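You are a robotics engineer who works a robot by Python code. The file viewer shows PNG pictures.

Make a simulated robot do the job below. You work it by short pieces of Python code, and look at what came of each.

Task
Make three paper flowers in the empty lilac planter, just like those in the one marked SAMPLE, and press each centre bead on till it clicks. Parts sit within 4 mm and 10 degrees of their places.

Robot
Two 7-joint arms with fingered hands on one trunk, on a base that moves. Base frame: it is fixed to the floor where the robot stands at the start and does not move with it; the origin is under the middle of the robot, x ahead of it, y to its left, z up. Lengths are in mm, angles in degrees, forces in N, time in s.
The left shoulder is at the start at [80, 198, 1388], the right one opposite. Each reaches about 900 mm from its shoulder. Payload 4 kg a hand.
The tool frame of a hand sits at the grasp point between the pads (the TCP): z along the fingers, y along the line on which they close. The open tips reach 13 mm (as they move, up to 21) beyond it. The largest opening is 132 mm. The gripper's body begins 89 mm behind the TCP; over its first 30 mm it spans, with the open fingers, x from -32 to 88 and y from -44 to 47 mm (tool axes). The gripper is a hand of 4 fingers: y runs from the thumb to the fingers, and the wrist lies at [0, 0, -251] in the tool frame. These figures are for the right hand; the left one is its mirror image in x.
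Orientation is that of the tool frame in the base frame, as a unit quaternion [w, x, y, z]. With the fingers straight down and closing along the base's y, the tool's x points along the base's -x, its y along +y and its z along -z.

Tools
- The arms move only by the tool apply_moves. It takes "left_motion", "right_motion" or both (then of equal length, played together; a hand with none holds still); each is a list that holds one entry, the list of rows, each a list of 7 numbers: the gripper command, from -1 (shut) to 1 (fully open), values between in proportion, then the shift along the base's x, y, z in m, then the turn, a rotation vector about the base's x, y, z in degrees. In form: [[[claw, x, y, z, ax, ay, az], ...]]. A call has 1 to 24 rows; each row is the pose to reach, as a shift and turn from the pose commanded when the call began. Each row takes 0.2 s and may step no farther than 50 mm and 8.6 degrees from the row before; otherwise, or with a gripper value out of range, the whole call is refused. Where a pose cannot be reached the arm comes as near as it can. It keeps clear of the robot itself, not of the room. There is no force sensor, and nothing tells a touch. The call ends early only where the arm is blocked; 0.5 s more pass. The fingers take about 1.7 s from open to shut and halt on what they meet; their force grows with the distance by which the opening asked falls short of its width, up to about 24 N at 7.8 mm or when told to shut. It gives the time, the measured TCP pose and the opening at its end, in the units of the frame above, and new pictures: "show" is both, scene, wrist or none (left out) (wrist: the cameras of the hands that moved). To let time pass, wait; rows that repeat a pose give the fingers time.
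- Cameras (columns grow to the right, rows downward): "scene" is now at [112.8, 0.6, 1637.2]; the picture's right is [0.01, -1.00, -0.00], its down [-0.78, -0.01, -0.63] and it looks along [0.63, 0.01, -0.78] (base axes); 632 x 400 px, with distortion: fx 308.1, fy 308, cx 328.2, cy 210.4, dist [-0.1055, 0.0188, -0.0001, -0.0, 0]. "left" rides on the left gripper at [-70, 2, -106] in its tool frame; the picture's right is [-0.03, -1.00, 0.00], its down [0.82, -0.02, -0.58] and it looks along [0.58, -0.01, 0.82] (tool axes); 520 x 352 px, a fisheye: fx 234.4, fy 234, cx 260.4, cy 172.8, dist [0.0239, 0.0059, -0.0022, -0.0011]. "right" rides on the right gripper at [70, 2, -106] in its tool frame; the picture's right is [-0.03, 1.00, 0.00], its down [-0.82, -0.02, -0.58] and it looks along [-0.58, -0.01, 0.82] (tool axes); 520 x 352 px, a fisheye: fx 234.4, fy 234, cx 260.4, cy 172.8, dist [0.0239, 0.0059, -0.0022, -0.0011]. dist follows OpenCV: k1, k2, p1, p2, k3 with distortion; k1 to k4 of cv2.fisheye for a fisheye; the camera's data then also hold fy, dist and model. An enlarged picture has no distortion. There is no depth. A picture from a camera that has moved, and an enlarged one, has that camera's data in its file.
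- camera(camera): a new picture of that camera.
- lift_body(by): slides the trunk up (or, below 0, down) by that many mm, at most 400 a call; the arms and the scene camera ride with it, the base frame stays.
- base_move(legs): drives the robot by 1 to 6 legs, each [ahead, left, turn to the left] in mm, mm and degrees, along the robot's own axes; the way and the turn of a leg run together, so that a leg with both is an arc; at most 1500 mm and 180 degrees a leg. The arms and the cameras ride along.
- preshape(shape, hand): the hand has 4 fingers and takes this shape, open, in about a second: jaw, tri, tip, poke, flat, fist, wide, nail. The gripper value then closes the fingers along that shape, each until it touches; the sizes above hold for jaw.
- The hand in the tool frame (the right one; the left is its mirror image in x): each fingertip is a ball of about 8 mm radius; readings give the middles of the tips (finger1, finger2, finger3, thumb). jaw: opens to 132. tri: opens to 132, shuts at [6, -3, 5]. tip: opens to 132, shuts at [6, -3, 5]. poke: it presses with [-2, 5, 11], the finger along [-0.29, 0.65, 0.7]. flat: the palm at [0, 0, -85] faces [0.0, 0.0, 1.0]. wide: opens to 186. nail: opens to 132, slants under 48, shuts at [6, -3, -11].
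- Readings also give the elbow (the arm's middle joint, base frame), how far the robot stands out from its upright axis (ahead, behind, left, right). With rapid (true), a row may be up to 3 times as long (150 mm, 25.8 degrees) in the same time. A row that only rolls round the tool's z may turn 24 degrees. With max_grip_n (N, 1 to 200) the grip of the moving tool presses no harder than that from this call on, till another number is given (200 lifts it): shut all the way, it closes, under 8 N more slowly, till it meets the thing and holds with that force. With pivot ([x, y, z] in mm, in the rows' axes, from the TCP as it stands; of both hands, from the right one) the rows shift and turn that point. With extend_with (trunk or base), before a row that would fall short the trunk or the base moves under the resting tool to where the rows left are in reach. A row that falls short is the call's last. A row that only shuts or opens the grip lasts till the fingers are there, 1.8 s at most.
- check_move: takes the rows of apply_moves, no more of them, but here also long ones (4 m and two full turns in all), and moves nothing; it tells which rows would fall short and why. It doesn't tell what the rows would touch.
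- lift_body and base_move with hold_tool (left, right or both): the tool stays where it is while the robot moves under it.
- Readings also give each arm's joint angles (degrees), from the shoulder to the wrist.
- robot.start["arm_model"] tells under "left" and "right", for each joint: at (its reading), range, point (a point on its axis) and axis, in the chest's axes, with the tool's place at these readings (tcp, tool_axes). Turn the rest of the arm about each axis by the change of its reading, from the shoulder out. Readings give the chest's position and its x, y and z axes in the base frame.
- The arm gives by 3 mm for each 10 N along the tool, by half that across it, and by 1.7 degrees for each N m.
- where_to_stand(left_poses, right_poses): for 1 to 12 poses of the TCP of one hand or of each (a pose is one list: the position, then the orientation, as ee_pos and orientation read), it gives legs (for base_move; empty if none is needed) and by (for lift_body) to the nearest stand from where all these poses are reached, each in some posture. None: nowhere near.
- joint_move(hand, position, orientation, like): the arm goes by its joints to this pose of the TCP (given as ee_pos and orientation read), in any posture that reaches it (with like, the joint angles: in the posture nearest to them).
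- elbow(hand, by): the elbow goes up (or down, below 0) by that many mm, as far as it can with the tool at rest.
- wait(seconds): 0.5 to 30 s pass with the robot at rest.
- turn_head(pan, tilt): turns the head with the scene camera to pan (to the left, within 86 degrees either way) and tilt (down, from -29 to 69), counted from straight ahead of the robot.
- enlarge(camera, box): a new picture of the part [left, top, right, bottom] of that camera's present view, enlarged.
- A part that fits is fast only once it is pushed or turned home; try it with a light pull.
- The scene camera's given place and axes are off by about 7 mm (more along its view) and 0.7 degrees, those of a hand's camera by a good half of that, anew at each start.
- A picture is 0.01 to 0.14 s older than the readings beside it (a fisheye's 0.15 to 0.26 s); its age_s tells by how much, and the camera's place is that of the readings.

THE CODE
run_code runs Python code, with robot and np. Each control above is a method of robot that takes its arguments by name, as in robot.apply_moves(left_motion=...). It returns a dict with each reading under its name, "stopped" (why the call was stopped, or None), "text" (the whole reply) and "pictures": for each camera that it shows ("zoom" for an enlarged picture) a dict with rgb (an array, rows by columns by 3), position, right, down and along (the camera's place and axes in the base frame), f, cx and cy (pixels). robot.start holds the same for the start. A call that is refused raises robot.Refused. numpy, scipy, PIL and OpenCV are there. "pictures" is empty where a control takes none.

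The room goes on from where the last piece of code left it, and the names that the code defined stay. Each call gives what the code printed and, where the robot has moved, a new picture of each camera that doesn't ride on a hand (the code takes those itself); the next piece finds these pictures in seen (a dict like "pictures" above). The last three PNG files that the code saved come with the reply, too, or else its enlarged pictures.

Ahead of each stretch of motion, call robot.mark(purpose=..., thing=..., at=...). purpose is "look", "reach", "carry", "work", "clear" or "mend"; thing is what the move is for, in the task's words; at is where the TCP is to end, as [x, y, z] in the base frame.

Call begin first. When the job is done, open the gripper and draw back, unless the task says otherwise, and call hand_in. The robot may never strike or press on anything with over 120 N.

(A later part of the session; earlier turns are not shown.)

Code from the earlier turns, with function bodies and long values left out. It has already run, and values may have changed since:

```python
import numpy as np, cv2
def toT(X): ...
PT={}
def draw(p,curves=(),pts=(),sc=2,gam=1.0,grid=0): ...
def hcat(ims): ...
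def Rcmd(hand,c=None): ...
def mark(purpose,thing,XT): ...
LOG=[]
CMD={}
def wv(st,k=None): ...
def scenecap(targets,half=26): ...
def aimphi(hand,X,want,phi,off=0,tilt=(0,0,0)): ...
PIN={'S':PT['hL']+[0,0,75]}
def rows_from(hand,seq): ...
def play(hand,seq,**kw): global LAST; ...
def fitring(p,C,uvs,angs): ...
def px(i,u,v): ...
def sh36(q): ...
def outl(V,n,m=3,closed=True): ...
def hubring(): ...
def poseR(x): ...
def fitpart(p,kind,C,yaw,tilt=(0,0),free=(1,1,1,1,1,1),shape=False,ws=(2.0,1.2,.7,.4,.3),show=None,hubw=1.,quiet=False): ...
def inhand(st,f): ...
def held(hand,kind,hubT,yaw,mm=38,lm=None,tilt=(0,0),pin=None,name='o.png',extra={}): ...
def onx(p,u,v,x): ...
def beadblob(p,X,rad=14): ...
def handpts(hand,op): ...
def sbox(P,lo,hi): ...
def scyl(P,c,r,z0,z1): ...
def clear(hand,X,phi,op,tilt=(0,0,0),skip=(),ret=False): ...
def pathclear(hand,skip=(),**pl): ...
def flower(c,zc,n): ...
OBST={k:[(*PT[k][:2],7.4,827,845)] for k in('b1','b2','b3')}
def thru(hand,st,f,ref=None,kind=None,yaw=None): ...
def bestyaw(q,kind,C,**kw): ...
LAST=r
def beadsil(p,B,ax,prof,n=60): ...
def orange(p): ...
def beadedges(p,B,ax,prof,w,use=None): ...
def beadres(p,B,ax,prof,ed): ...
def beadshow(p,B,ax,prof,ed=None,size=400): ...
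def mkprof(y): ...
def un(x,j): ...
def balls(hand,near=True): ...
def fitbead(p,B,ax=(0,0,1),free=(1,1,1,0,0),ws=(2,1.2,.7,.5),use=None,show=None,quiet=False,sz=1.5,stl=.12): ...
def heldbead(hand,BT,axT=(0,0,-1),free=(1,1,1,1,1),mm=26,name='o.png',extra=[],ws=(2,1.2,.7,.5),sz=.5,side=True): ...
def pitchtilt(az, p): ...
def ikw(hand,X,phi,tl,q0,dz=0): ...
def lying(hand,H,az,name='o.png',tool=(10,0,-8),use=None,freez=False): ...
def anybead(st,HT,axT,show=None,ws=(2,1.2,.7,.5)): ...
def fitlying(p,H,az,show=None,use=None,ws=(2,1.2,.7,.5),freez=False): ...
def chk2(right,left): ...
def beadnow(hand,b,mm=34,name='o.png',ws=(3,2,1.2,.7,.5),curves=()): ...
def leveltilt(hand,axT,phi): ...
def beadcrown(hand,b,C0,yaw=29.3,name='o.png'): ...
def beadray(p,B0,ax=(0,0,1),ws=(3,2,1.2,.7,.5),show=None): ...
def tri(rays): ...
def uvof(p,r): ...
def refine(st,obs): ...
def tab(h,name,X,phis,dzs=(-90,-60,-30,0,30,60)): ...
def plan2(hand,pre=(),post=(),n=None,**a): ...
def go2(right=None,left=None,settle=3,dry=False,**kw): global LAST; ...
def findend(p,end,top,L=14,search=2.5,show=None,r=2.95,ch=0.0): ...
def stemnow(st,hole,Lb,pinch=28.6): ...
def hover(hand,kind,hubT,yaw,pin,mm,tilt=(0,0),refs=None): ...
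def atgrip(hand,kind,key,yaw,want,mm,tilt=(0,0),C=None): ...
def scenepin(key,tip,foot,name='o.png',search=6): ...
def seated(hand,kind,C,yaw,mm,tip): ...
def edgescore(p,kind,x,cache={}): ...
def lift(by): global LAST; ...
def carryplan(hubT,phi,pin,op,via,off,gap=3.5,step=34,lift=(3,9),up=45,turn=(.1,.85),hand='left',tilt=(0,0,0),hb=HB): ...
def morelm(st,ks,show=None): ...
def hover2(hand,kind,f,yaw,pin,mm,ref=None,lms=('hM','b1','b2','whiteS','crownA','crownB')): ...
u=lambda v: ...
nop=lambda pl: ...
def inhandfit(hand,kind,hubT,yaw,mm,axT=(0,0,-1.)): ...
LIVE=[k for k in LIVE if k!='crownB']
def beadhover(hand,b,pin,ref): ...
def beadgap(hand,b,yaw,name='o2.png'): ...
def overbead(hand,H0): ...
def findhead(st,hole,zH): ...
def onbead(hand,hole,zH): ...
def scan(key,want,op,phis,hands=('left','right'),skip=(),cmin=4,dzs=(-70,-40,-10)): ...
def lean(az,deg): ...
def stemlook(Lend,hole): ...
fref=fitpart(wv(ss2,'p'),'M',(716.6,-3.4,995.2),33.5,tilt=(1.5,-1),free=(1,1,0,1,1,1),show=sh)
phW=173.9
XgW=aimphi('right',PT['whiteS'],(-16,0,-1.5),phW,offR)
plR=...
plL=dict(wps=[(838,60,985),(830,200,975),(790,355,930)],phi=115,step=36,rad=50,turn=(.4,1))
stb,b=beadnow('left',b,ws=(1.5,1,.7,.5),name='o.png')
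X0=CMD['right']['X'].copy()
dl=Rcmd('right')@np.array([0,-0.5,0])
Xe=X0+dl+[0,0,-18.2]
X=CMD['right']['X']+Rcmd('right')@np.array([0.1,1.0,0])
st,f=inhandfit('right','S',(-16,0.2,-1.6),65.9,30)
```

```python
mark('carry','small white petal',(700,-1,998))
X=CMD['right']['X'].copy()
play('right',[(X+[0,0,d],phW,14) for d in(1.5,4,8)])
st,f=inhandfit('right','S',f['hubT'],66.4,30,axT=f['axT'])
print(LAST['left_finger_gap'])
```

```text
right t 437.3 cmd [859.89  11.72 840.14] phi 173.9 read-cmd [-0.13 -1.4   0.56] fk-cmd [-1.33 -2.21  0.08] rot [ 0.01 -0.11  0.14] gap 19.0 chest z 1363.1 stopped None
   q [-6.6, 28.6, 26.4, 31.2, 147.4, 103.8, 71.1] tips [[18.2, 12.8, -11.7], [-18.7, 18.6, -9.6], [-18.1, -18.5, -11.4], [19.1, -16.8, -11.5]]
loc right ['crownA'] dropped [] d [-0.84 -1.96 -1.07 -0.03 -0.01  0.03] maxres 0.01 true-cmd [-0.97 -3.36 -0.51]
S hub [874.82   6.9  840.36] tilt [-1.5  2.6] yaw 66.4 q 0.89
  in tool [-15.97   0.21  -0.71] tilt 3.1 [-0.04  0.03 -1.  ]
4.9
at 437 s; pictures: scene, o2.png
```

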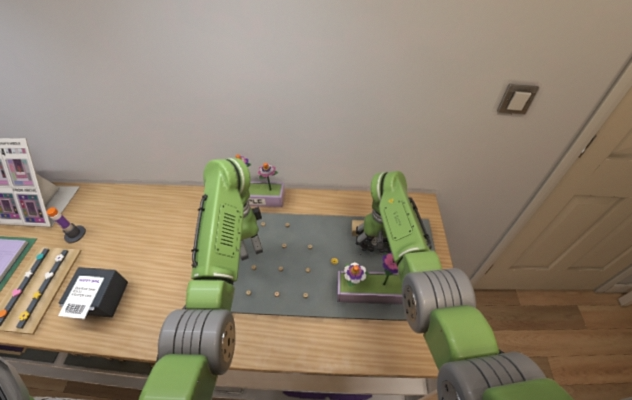

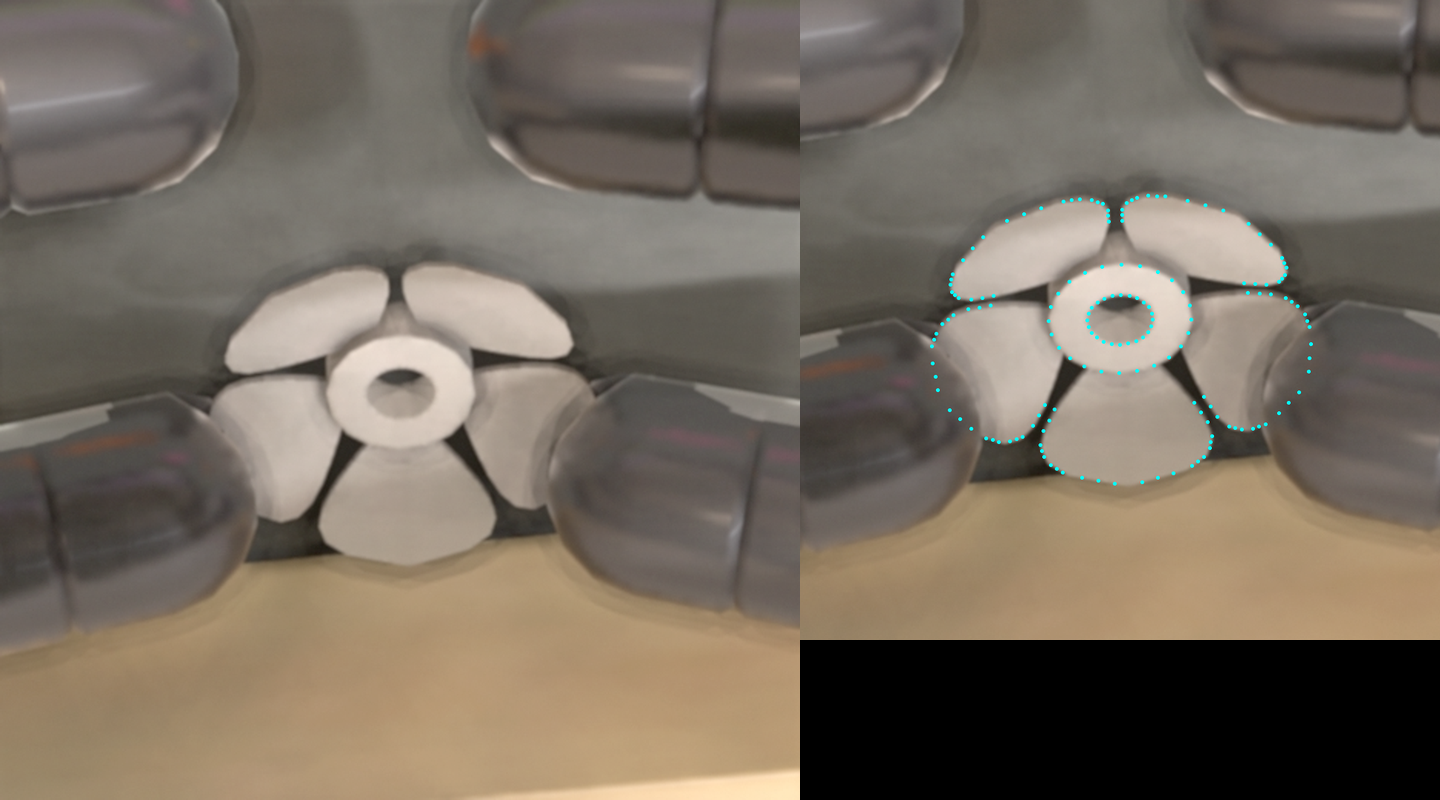

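```python
for t,c,r in LOG:
    if 293<t<310: print(t,r['left_finger_gap'],r['left_fingertips'])
phP=173.9+(71.4-66.4); tl=leveltilt('right',f['axT'],phP); print(phP,tl)
tlP=np.array([tl[0]*0.7+0.8,tl[1]*0.7-0.8,0]); print(tlP)
offP=np.array([-0.5,-3.0,-0.6])
OBST.pop('whiteS',None); OBST['flT']=flower((717,-4),982,3)
plR,Xv=carryplan(f['hubT'],phP,PIN['L'],14,[(866,12,960),(855,10,1036),(760,2,1038)],offP,hand='right',step=30,lift=(6,),up=45,tilt=tlP); print(Xv)
```

```text
293.9 37.4 [[-17.3, 27.7, -10.2], [17.2, 26.5, -11.3], [18.3, -27.5, -10.5], [-17.6, -26.6, -10.5]]
299.9 19.4 [[-17.5, 13.3, -12.0], [18.2, 19.3, -10.9], [17.8, -20.2, -11.7], [-17.8, -16.5, -11.8]]
301.4 17.7 [[-17.9, 13.3, -11.9], [18.1, 18.2, -10.8], [18.9, -18.4, -10.2], [-18.0, -15.6, -12.2]]
306.8 14.2 [[-17.7, 14.6, -10.6], [18.0, 15.9, -9.7], [18.6, -14.8, -11.4], [-18.8, -14.8, -10.7]]
308.5 14.2 [[-17.7, 14.6, -10.6], [18.4, 15.3, -10.4], [18.3, -16.5, -10.6], [-18.8, -14.8, -10.7]]
309.5 14.1 [[-17.7, 14.6, -10.6], [18.4, 15.3, -10.4], [18.3, -16.5, -10.6], [-18.8, -14.8, -10.7]]
178.9 [ 1.68 -2.6   0.  ]
[ 1.97 -2.62  0.  ]
14 rows; [(15.1, 'flT', 'body', [860.0, 12.0, 859.0]), (15.3, 'rack', 'finger', [860.0, 12.0, 844.0]), (15.4, 'pegb2', 'finger', [860.0, 12.0, 844.0]), (31.2, 'flS', 'body', [860.0, 12.0, 844.0])]
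17 rows every row is in reach
right 
[ 700.55   -0.97 1018.66]
at 437 s; pictures: scene
```

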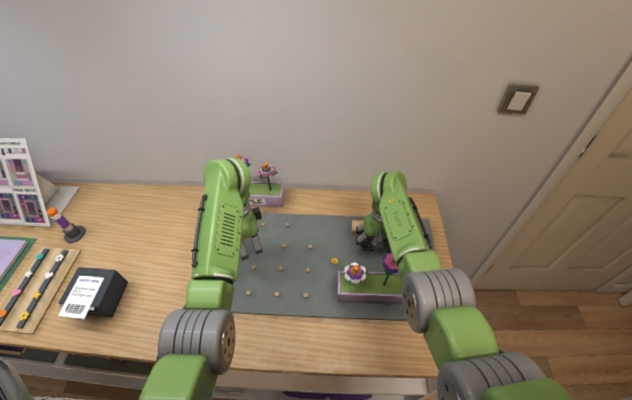

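```python
go2(right=plR,settle=4)
stf,f2=inhandfit('right','S',f['hubT'],71.4,30,axT=f['axT'])
st,g=hover2('right','S',f2,71.4,PIN['L'],38,ref=fref,lms=('hM','crownA'))
```

```text
right t 441.7 cmd [ 700.55   -0.97 1018.66] phi 178.9 read-cmd [-0.33 -1.08  0.84] fk-cmd [-1.03 -1.45  0.38] rot [-0.03  0.22 -0.2 ] gap 18.2 chest z 1359.3 stopped None
   q [-6.9, -27.9, 87.9, 58.2, 115.7, 155.1, 34.0] tips [[18.2, 12.8, -11.7], [-18.7, 18.6, -9.6], [-17.5, -17.9, -10.5], [19.1, -16.8, -11.5]]
loc: no landmarks
S hub [ 716.43   -2.03 1020.14] tilt [ 1.9 -0.1] yaw 71.3 q 0.9
  in tool [-16.22   0.39   0.06] tilt 2.4 [-0.04  0.   -1.  ]
loc: no landmarks
['hM']
d [-0.64 -1.32 -0.26 -0.03  0.02 -0.  ] res [0.]
true-cmd [-0.97 -2.4   0.58]
S hub [ 715.63   -3.36 1019.96] tilt [ 1.9 -0.2] yaw 71.3 q 0.92
  in tool [-16.06   0.37  -0.03] tilt 2.2 [-0.04  0.   -1.  ]
  pin - hub bottom (landmarks) [ 0.32 -0.89 -3.97]
M hub [717.45  -3.58 995.2 ] tilt [ 1.2 -1.8] yaw 33.4 q 0.7
  pin - hub bottom (part below) [ 0.27 -0.74 -3.97]
at 442 s; pictures: scene, o2.png
```

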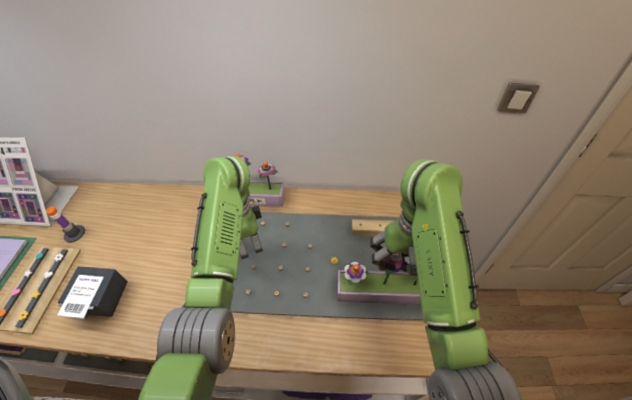

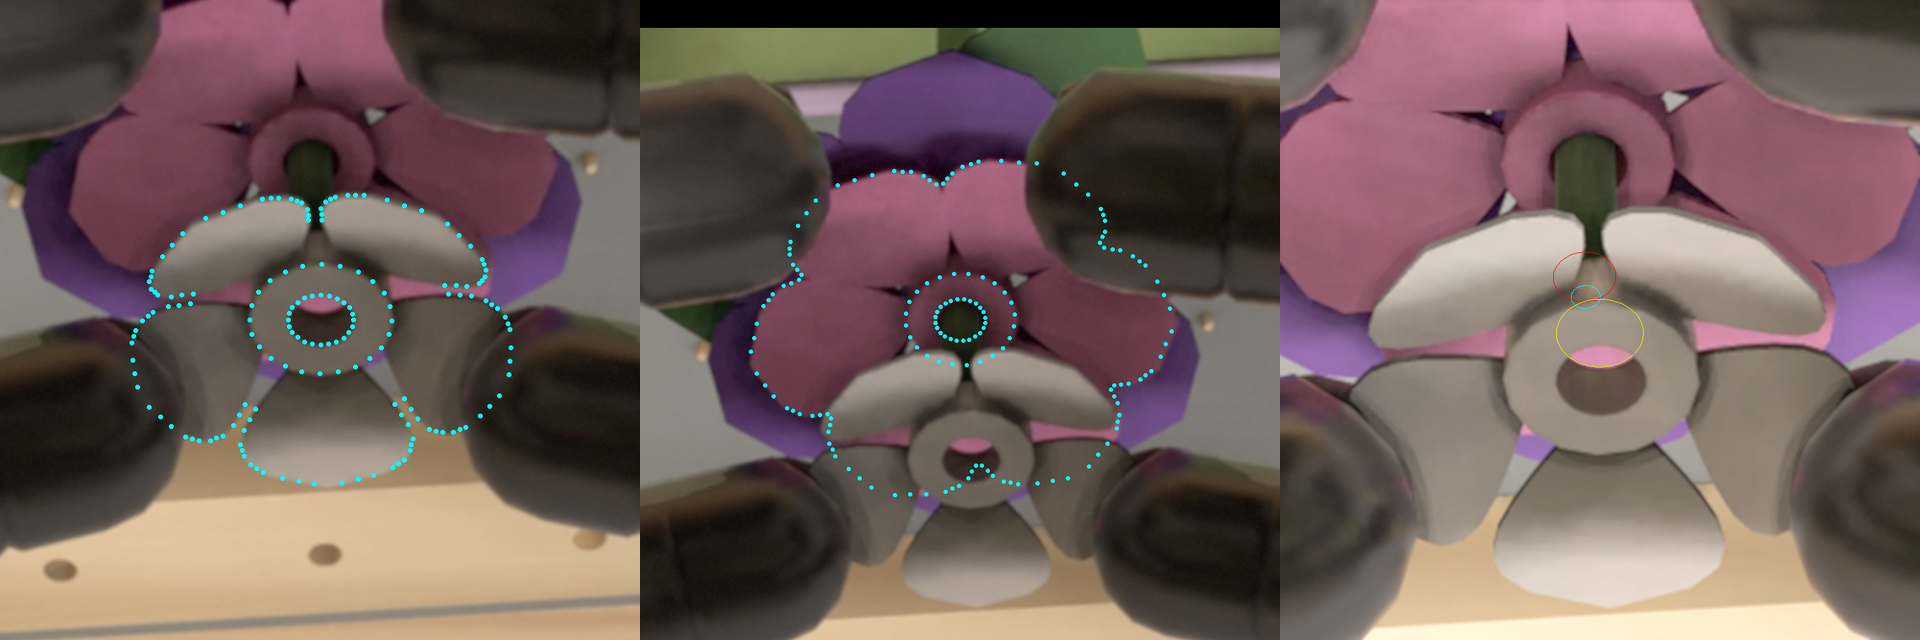

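```python
X=CMD['right']['X']+[0.1,-0.3,-2.2]
play('right',[(X+[0,0,1],phP,14),(X,phP,14),(X,phP,14),(X,phP,14)])
st,g=hover2('right','S',g,71.4,PIN['L'],38,ref=fref,lms=('hM','crownA'))
fb=fitpart(wv(st,'big'),'M',fref['C'],fref['yaw'],tilt=fref['x'][3:5],free=(1,1,1,0,0,0),hubw=1); print('z-free: pin - bottom',(PIN['L']+fb['C']-fref['C']-g['bot']).round(2))
```

```text
right t 442.6 cmd [ 700.65   -1.27 1016.46] phi 178.9 read-cmd [-0.97 -1.78  0.24] fk-cmd [-1.84 -1.78  0.05] rot [-0.03  0.22 -0.2 ] gap 18.2 chest z 1359.3 stopped None
   q [-6.8, -28.0, 87.2, 58.9, 116.1, 154.7, 34.2] tips [[18.2, 12.8, -11.7], [-18.7, 18.6, -9.6], [-17.5, -17.9, -10.5], [19.1, -16.8, -11.5]]
loc: no landmarks
['hM']
d [-0.97 -1.13 -0.39 -0.03  0.02 -0.  ] res [0.]
true-cmd [-1.94 -2.9  -0.15]
S hub [ 714.87   -4.14 1016.94] tilt [ 1.6 -0.4] yaw 71.3 q 0.91
  in tool [-16.17   0.39   0.06] tilt 2.1 [-0.04  0.01 -1.  ]
  pin - hub bottom (landmarks) [ 1.06 -0.09 -0.94]
M hub [717.48  -3.54 995.2 ] tilt [ 1.2 -1.8] yaw 33.4 q 0.72
  pin - hub bottom (part below) [ 1.04  0.11 -0.94]
M hub [716.83  -3.4  996.16] tilt [ 1.2 -1.8] yaw 33.4 q 0.76
z-free: pin - bottom [0.39 0.25 0.02]
at 443 s; pictures: scene, o2.png
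```

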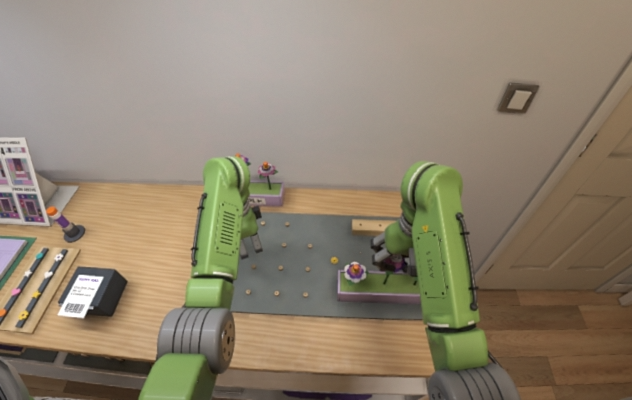

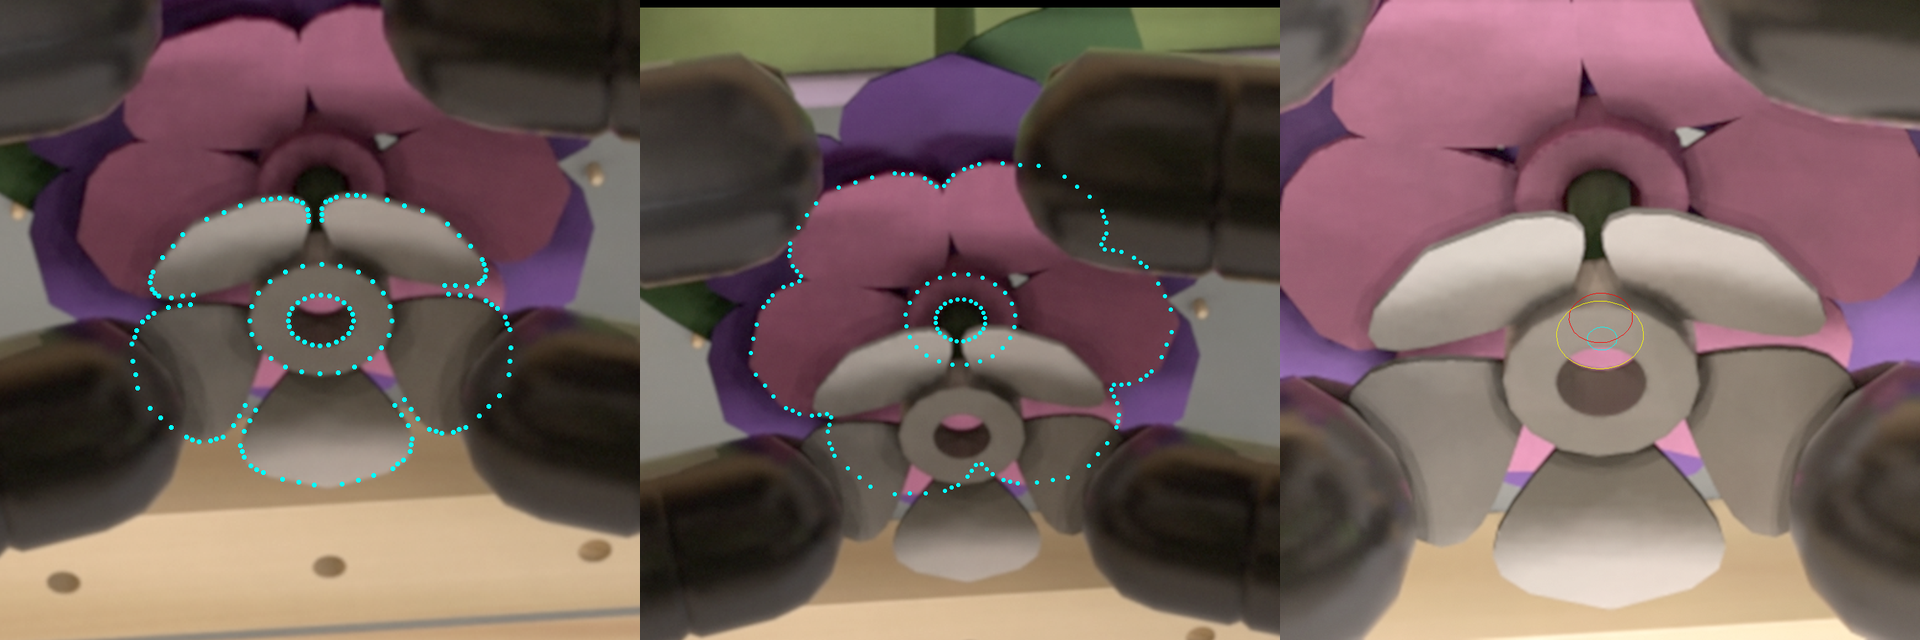

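```python
X=CMD['right']['X']+[0.7,0.15,0]
play('right',[(X+[0,0,d],phP,14) for d in(0,-0.8,-2,-3.4,-4.8)])
st,g2=hover2('right','S',g,71.4,PIN['L'],38,ref=fref,lms=('hM','crownA'))
```

```text
right t 443.9 cmd [ 701.35   -1.12 1011.66] phi 178.9 read-cmd [ 0.22 -1.27 -0.26] fk-cmd [-1.29 -2.17  0.21] rot [-0.03  0.23 -0.32] gap 17.8 chest z 1359.3 stopped None
   q [-6.8, -27.4, 85.8, 59.4, 116.6, 154.0, 34.8] tips [[18.2, 12.8, -11.7], [-18.7, 18.6, -9.6], [-17.5, -17.9, -10.5], [19.1, -16.8, -11.5]]
loc right ['hM'] dropped [] d [-0.69 -1.77 -0.17 -0.03  0.02 -0.  ] maxres 0.01 true-cmd [-0.47 -3.04 -0.43]
['hM']
d [-0.65 -1.74 -0.27 -0.04  0.02 -0.01] res [0.1]
true-cmd [-0.43 -3.01 -0.54]
S hub [ 717.2    -4.13 1011.6 ] tilt [ 1.9 -0.3] yaw 71.1 q 0.93
  in tool [-16.28   0.38   0.22] tilt 2.1 [-0.04  0.   -1.  ]
  pin - hub bottom (landmarks) [-1.26 -0.12  4.39]
M hub [716.89  -3.23 995.2 ] tilt [ 1.2 -1.8] yaw 33.4 q 0.71
  pin - hub bottom (part below) [-1.87  0.39  4.39]
at 444 s; pictures: scene, o2.png
```

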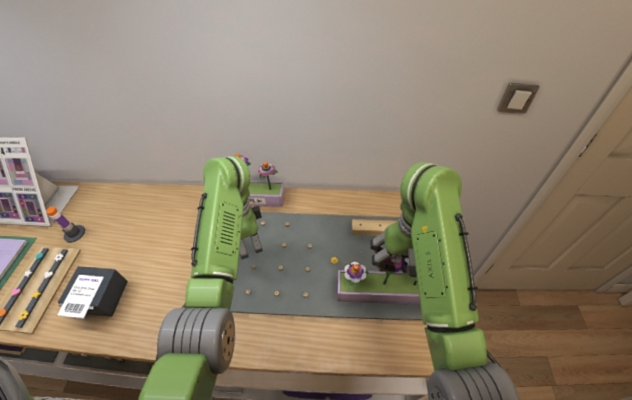

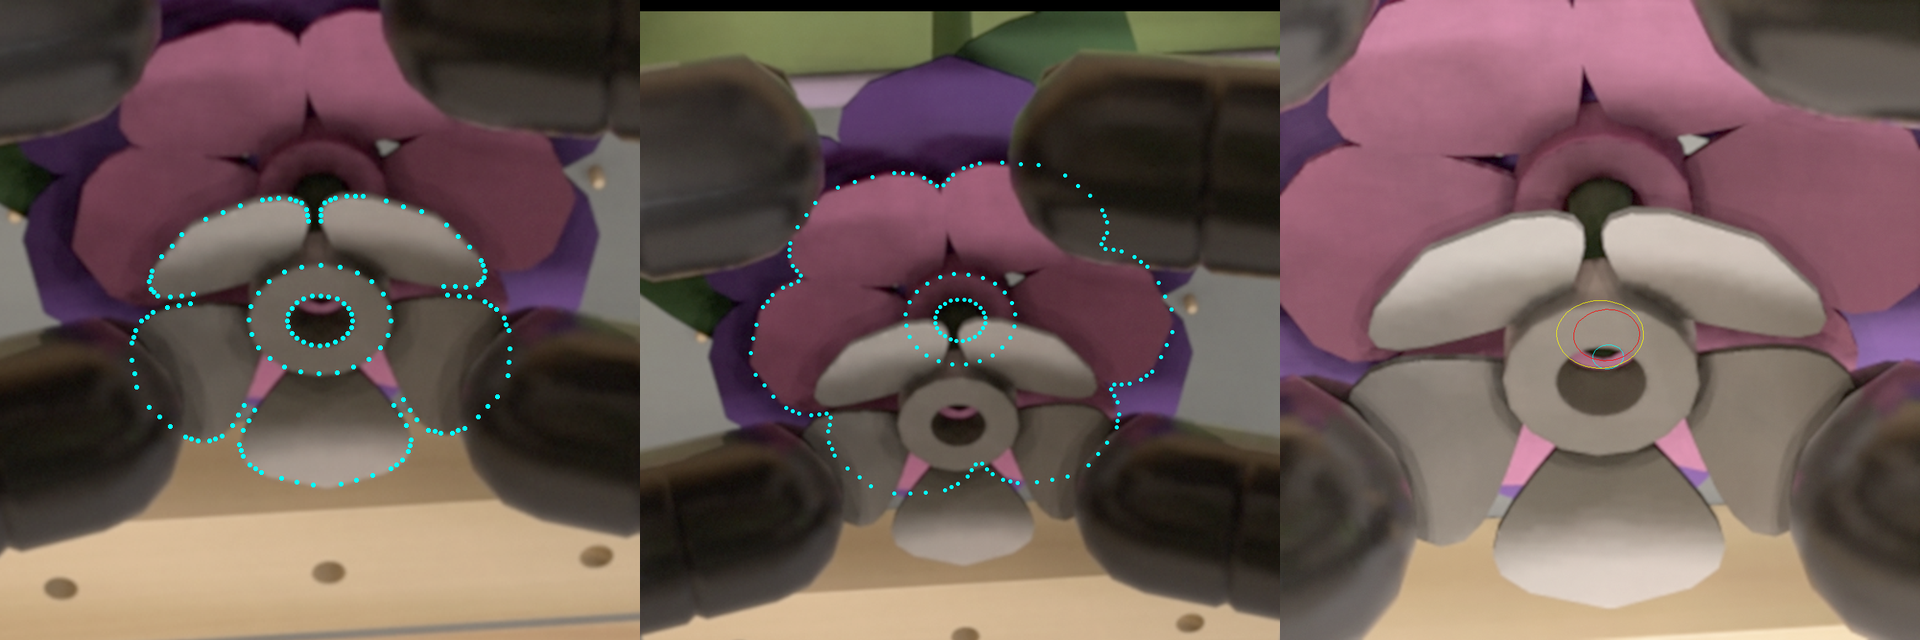

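```python
X=CMD['right']['X']+[-0.5,0.2,0]
play('right',[(X+[0,0,d],phP,14) for d in(-1.2,-2.8,-4.5,-4.5)])
st,g2=hover2('right','S',g2,71.4,PIN['L'],38,ref=fref,lms=('hM','crownA'))
```

```text
right t 445.0 cmd [ 700.85   -0.92 1007.16] phi 178.9 read-cmd [ 0.26 -4.52 -0.36] fk-cmd [-1.92 -2.8  -0.32] rot [-0.03  0.22 -0.2 ] gap 17.8 chest z 1359.3 stopped None
   q [-6.7, -27.5, 84.6, 60.4, 117.3, 153.3, 35.3] tips [[18.2, 12.8, -11.7], [-18.7, 18.6, -9.6], [-17.5, -17.9, -10.5], [19.1, -16.8, -11.5]]
loc: no landmarks
['hM']
d [-1.47  0.66 -0.57  0.01  0.04  0.  ] res [0.]
true-cmd [-1.21 -3.87 -0.93]
S hub [ 716.16   -4.78 1006.42] tilt [ 1.7 -0.8] yaw 71.2 q 0.88
  in tool [-16.51   0.35   0.51] tilt 1.6 [-0.03  0.   -1.  ]
  pin - hub bottom (landmarks) [-0.25  0.55  9.57]
M hub [716.7   -3.58 995.2 ] tilt [ 1.2 -1.8] yaw 33.4 q 0.81
  pin - hub bottom (part below) [-1.05  0.71  9.57]
at 445 s; pictures: scene, o2.png
```

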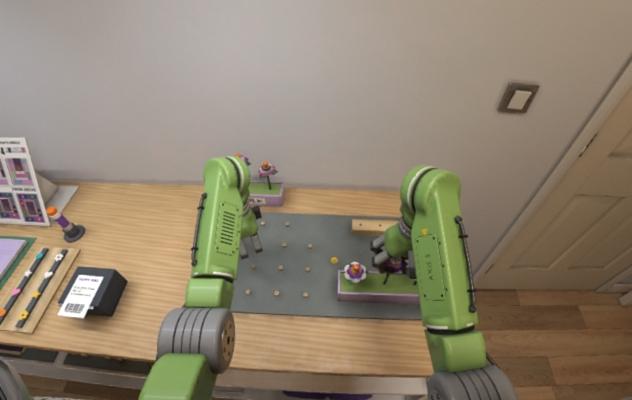

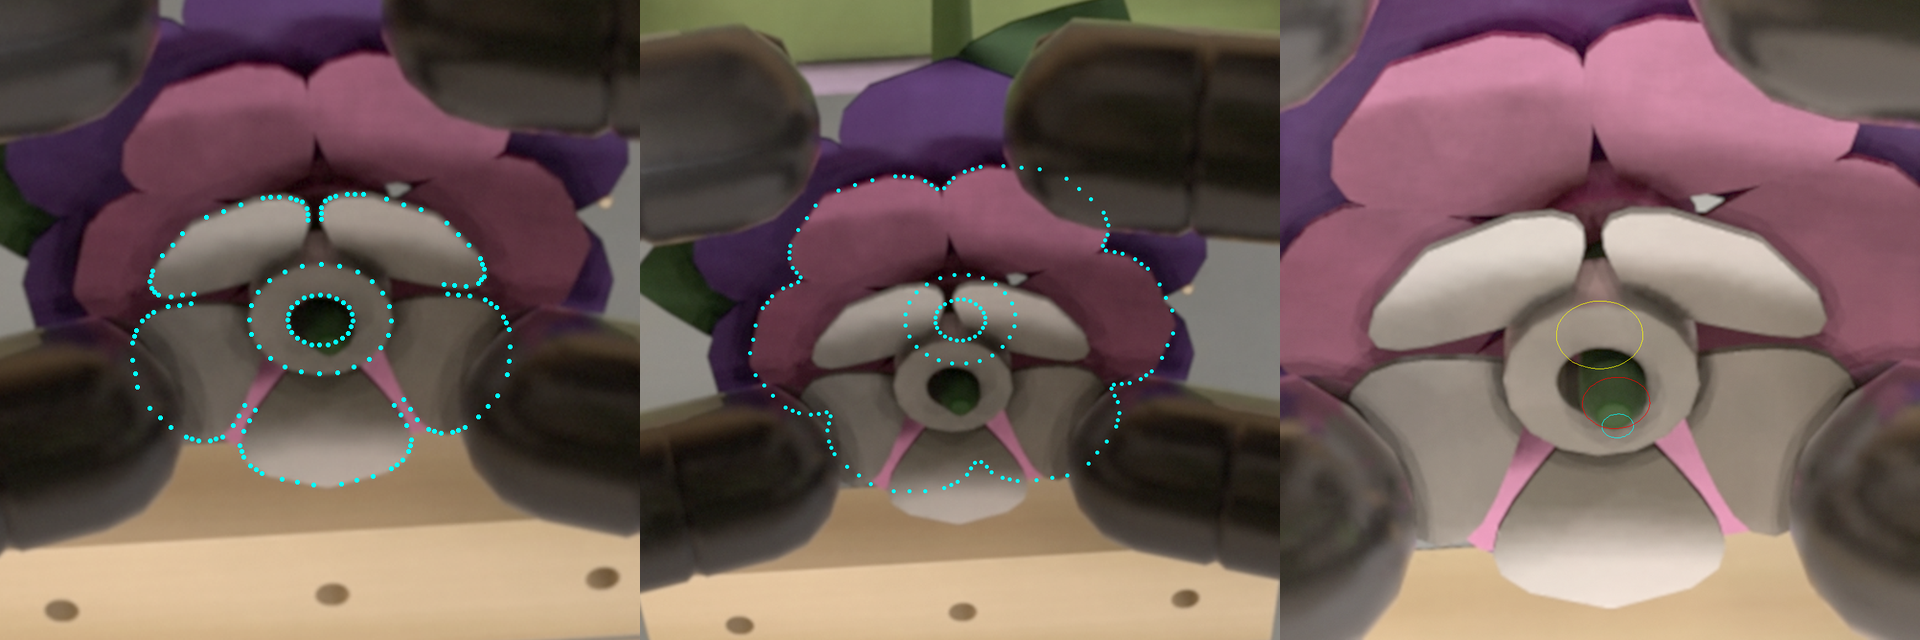

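```python
X0=CMD['right']['X'].copy(); Xe=X0+[0.1,0.9,-6.0]
play('right',[(X0+(Xe-X0)*t,phP,14) for t in(.3,.7,1,1)])
st,g3=seated('right','S',(716.4,-4,1001),71.3,34,PIN['L'])
fb=fitpart(wv(st,'big'),'M',fref['C'],fref['yaw'],tilt=fref['x'][3:5],free=(1,1,1,0,0,1),hubw=0); print('white - pink',(g3['C']-fb['C']).round(2))
```

```text
right t 446.0 cmd [ 700.95   -0.02 1001.16] phi 178.9 read-cmd [-0.33 -1.61 -0.46] fk-cmd [-0.6  -1.64 -0.28] rot [-0.03  0.23 -0.32] gap 17.8 chest z 1359.3 stopped None
   q [-7.0, -26.7, 82.6, 61.3, 118.1, 152.3, 36.4] tips [[18.2, 12.8, -11.7], [-18.7, 18.6, -9.6], [-17.5, -17.9, -10.5], [19.1, -16.8, -11.5]]
loc: no landmarks
S hub [ 716.53   -1.62 1001.66] tilt [2.1 0. ] yaw 71.3 q 0.89
  in tool [-15.94   0.4   -0.27] tilt 2.5 [-0.04 -0.   -1.  ]
M hub [717.47  -2.01 995.75] tilt [ 1.2 -1.8] yaw 33.3 q 0.76
white - pink [-0.93  0.39  5.91]
at 446 s; pictures: scene, o2.png
```

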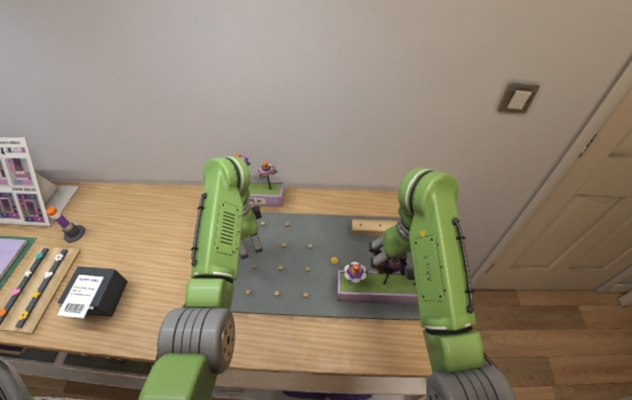

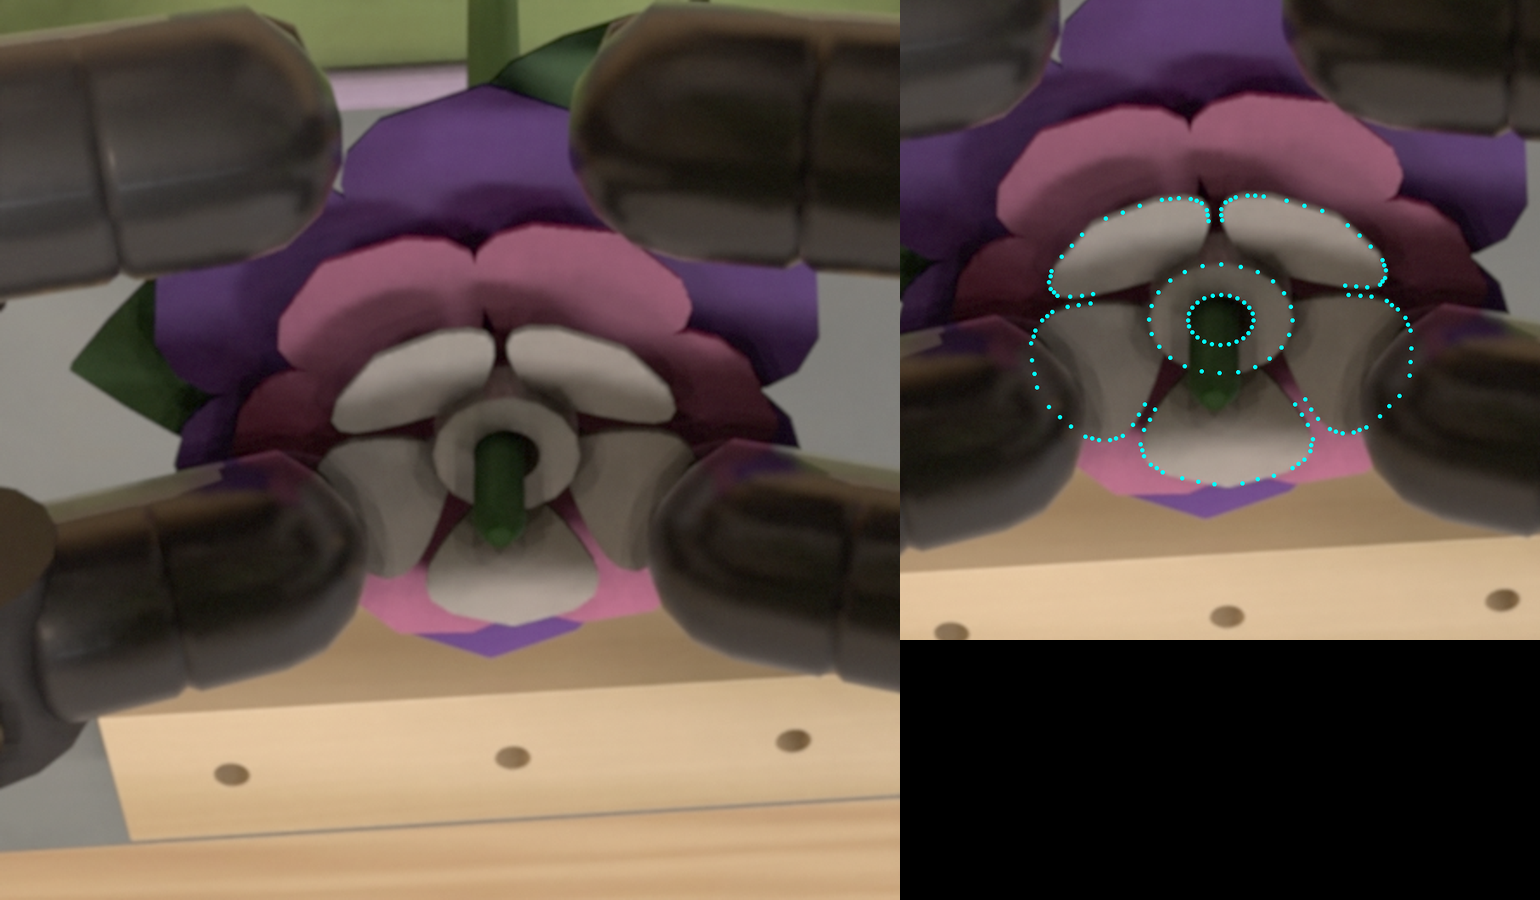

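```python
X=CMD['right']['X']+[0,-0.6,-0.4]
mark('clear','small white petal',X+[0,0,35])
play('right',[(X,phP,14),(X,phP,26),(X,phP,37)],max_grip_n=4)
st,g3=seated('right','S',(716.5,-2.8,1000),71.3,34,PIN['L'])
fb=fitpart(wv(st,'big'),'M',g3['C']+[0.8,0,-4.5],fref['yaw'],tilt=fref['x'][3:5],free=(1,1,1,0,0,1),hubw=0); print('white - pink',(g3['C']-fb['C']).round(2))
OBST['flT']=flower((717,-4),982,4)
scan('crownA',-2,28,28+36*np.arange(0,9),hands=('right',),dzs=(-20,0))
```

```text
right t 447.8 cmd [ 700.95   -0.62 1000.76] phi 178.9 read-cmd [-0.67 -2.35 -0.16] fk-cmd [-1.68 -2.53 -0.78] rot [-0.03  0.22 -0.2 ] gap 35.9 chest z 1359.3 stopped None
   q [-6.8, -27.0, 82.6, 61.5, 118.2, 152.2, 36.4] tips [[18.5, 25.8, -11.4], [-17.2, 26.9, -11.6], [-17.8, -26.1, -11.0], [20.0, -27.5, -11.3]]
loc: no landmarks
S hub [ 716.25   -3.13 1000.97] tilt [ 1.5 -1.1] yaw 70.8 q 0.95
  in tool [-15.97   0.19   0.31] tilt 1.4 [-0.02  0.01 -1.  ]
M hub [717.62  -2.55 996.02] tilt [ 1.2 -1.8] yaw 33.3 q 0.81
white - pink [-1.37 -0.58  4.96]
crownA right near
     (np.int64(136), 7.0, 'planter', [0, 0])
     (np.int64(172), 9.0, 'flS', [0, 0])
     (np.int64(244), 5.9, 'flS', [0, 0])
crownA right far
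     (np.int64(64), 15.3, 'peg1', [62, 73])
at 448 s; pictures: scene, o2.png
```

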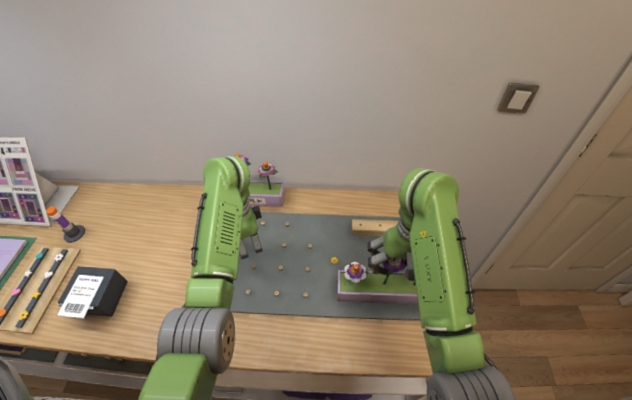

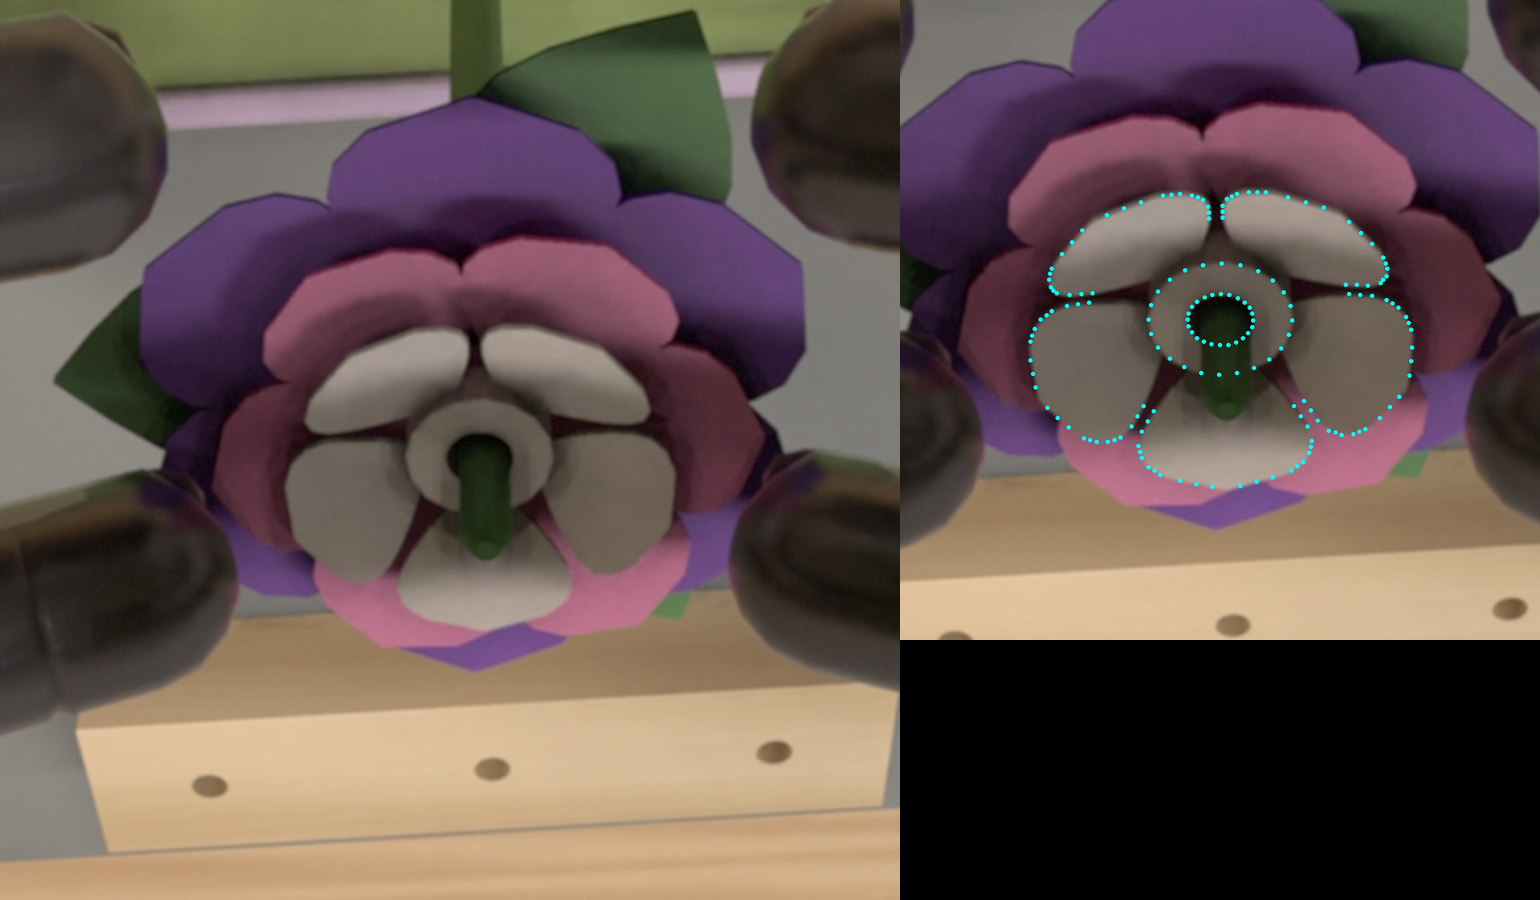

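```python
X0=CMD['right']['X'].copy(); phC=172; offR=np.array([-1.2,-2.6,-0.9])
XgC=aimphi('right',PT['crownA'],(18,0,-2),phC,offR); print(XgC)
plR=dict(pre=[(X0+[0,0,7],37),(X0+[0,0,20],37)],wps=[X0+[0,0,36],(790,70,1035),XgC+[14,10,160],XgC+[6,5,60],XgC+[0,0,20]],phi=phC,op=28,tilt=(0,0,0),step=34,rad=40,turn=(.1,.6),opspan=(.2,.6))
c_save=dict(CMD['right']); CMD['right']=dict(c_save,X=X0+[0,0,20]); pathclear('right',skip=['crownA'],**nop(plR)); CMD['right']=c_save
go2(right=plR,dry=True)
```

```text
[828.29 130.46 830.73]
13 rows; [(18.5, 'flS', 'body', [828.0, 130.0, 851.0]), (24.8, 'flT', 'finger', [701.0, -0.0, 1025.0]), (36.9, 'peg2', 'finger', [828.0, 130.0, 851.0]), (40.8, 'planter', 'finger', [828.0, 130.0, 851.0])]
15 rows every row is in reach
right
at 448 s; pictures: scene
```

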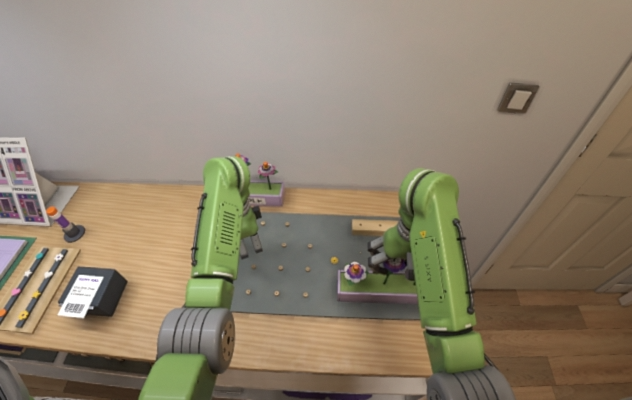

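```python
mark('reach','yellow crown',XgC)
go2(right=plR,settle=3)
print('elbow',toT(LAST['right_elbow']),'left gap',LAST['left_finger_gap'])
LIVE.remove('crownA')
st,f=atgrip('right','C','crownA',28,(18,0,18),26)
s3=scenecap({'p':(717,-4,1000,42),'c':(745,115,940,70),'hM':PT['hM']},22)
hcat([draw(wv(s3,'p'),sc=1,gam=.7),draw(wv(s3,'c'),sc=1,gam=.7),draw(wv(st,None),sc=1,gam=.7)]).save('o.png')
```

```text
right t 451.4 cmd [828.29 130.46 850.73] phi 172 read-cmd [ 0.75 -2.96  2.07] fk-cmd [-0.59 -2.3   1.58] rot [-0.11 -0.12 -0.05] gap 27.6 chest z 1362.9 stopped None
   q [-19.6, 29.0, 21.7, 39.9, 144.3, 110.0, 83.0] tips [[18.1, 22.2, -11.4], [-16.9, 21.9, -11.1], [-17.7, -22.1, -10.9], [19.1, -21.8, -11.3]]
elbow [ 539.7    19.56 1135.7 ] left gap 4.4
loc: no landmarks
C hub [810.31 131.63 832.55] tilt [ 0.3 -0.2] yaw 27.8 q 1.0
  in tool [19.15  1.48 20.21] tilt 0.4 [ 0.   -0.01 -1.  ]
at 451 s; pictures: scene, o2.png, o.png
```

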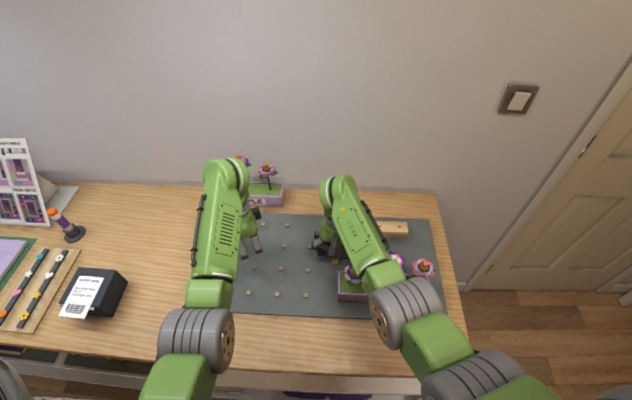

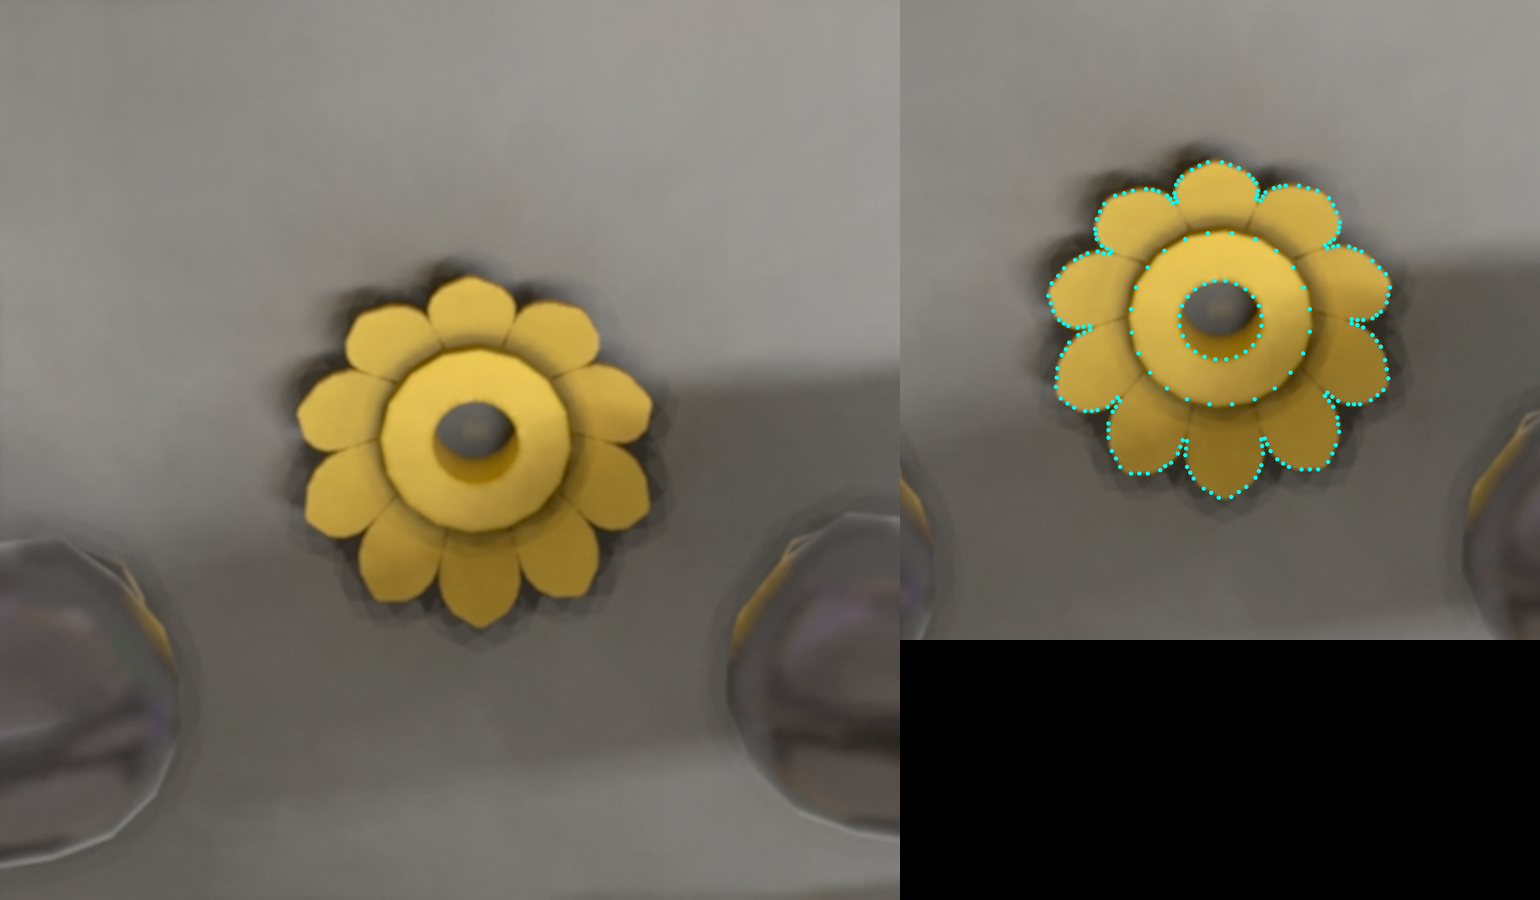

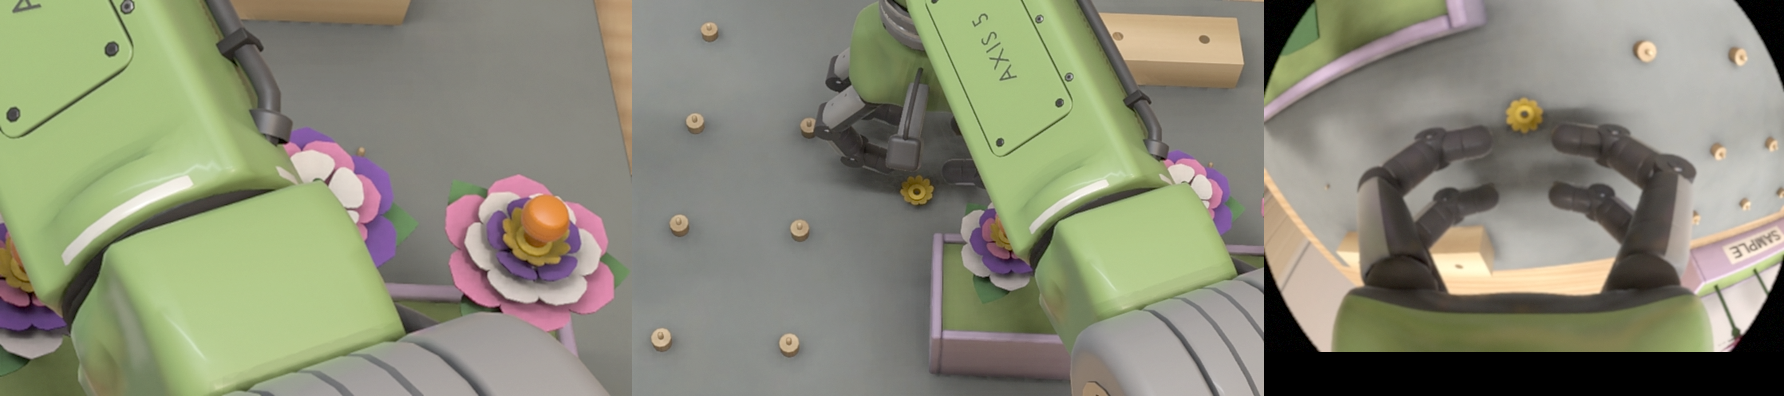

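```python
X0=CMD['right']['X'].copy(); dl=Rcmd('right')@np.array([1.0,1.4,0]); Xe=X0+dl+[0,0,-20.4]
play('right',[(X0+dl*.7+[0,0,-3],phC,28),(X0+dl+[0,0,-10],phC,28),(X0+dl+[0,0,-17],phC,28),(Xe,phC,28),(Xe,phC,28),(Xe,phC,28)])
st,f=atgrip('right','C','crownA',28,(18,0,-1.5),26)
stb,b=beadnow('left',b,ws=(1.5,1,.7,.5),name='o.png')
```

```text
right t 452.7 cmd [827.49 131.99 830.33] phi 172 read-cmd [ 0.2  -2.37  1.57] fk-cmd [-1.45 -1.51  1.01] rot [-0.11 -0.12 -0.05] gap 27.6 chest z 1362.9 stopped None
   q [-19.9, 30.8, 18.0, 38.3, 146.7, 105.1, 85.6] tips [[18.1, 22.2, -11.4], [-16.9, 21.9, -11.1], [-17.7, -22.1, -10.9], [19.1, -21.8, -11.3]]
loc: no landmarks
C hub [810.55 131.78 832.92] tilt [ 0.2 -0.4] yaw 27.8 q 1.0
  in tool [17.27 -0.25 -1.04] tilt 0.4 [ 0. -0. -1.]
loc: no landmarks
  tool: head [-17.79   0.37 -11.6 ] bottom [-17.85   0.14   0.4 ] axis [ 0.01  0.02 -1.  ] n 37 rms 0.02
  world bottom [781.24 373.2  930.73] tilt [-1.  -0.5]
at 453 s; pictures: scene, o2.png, o.png
```

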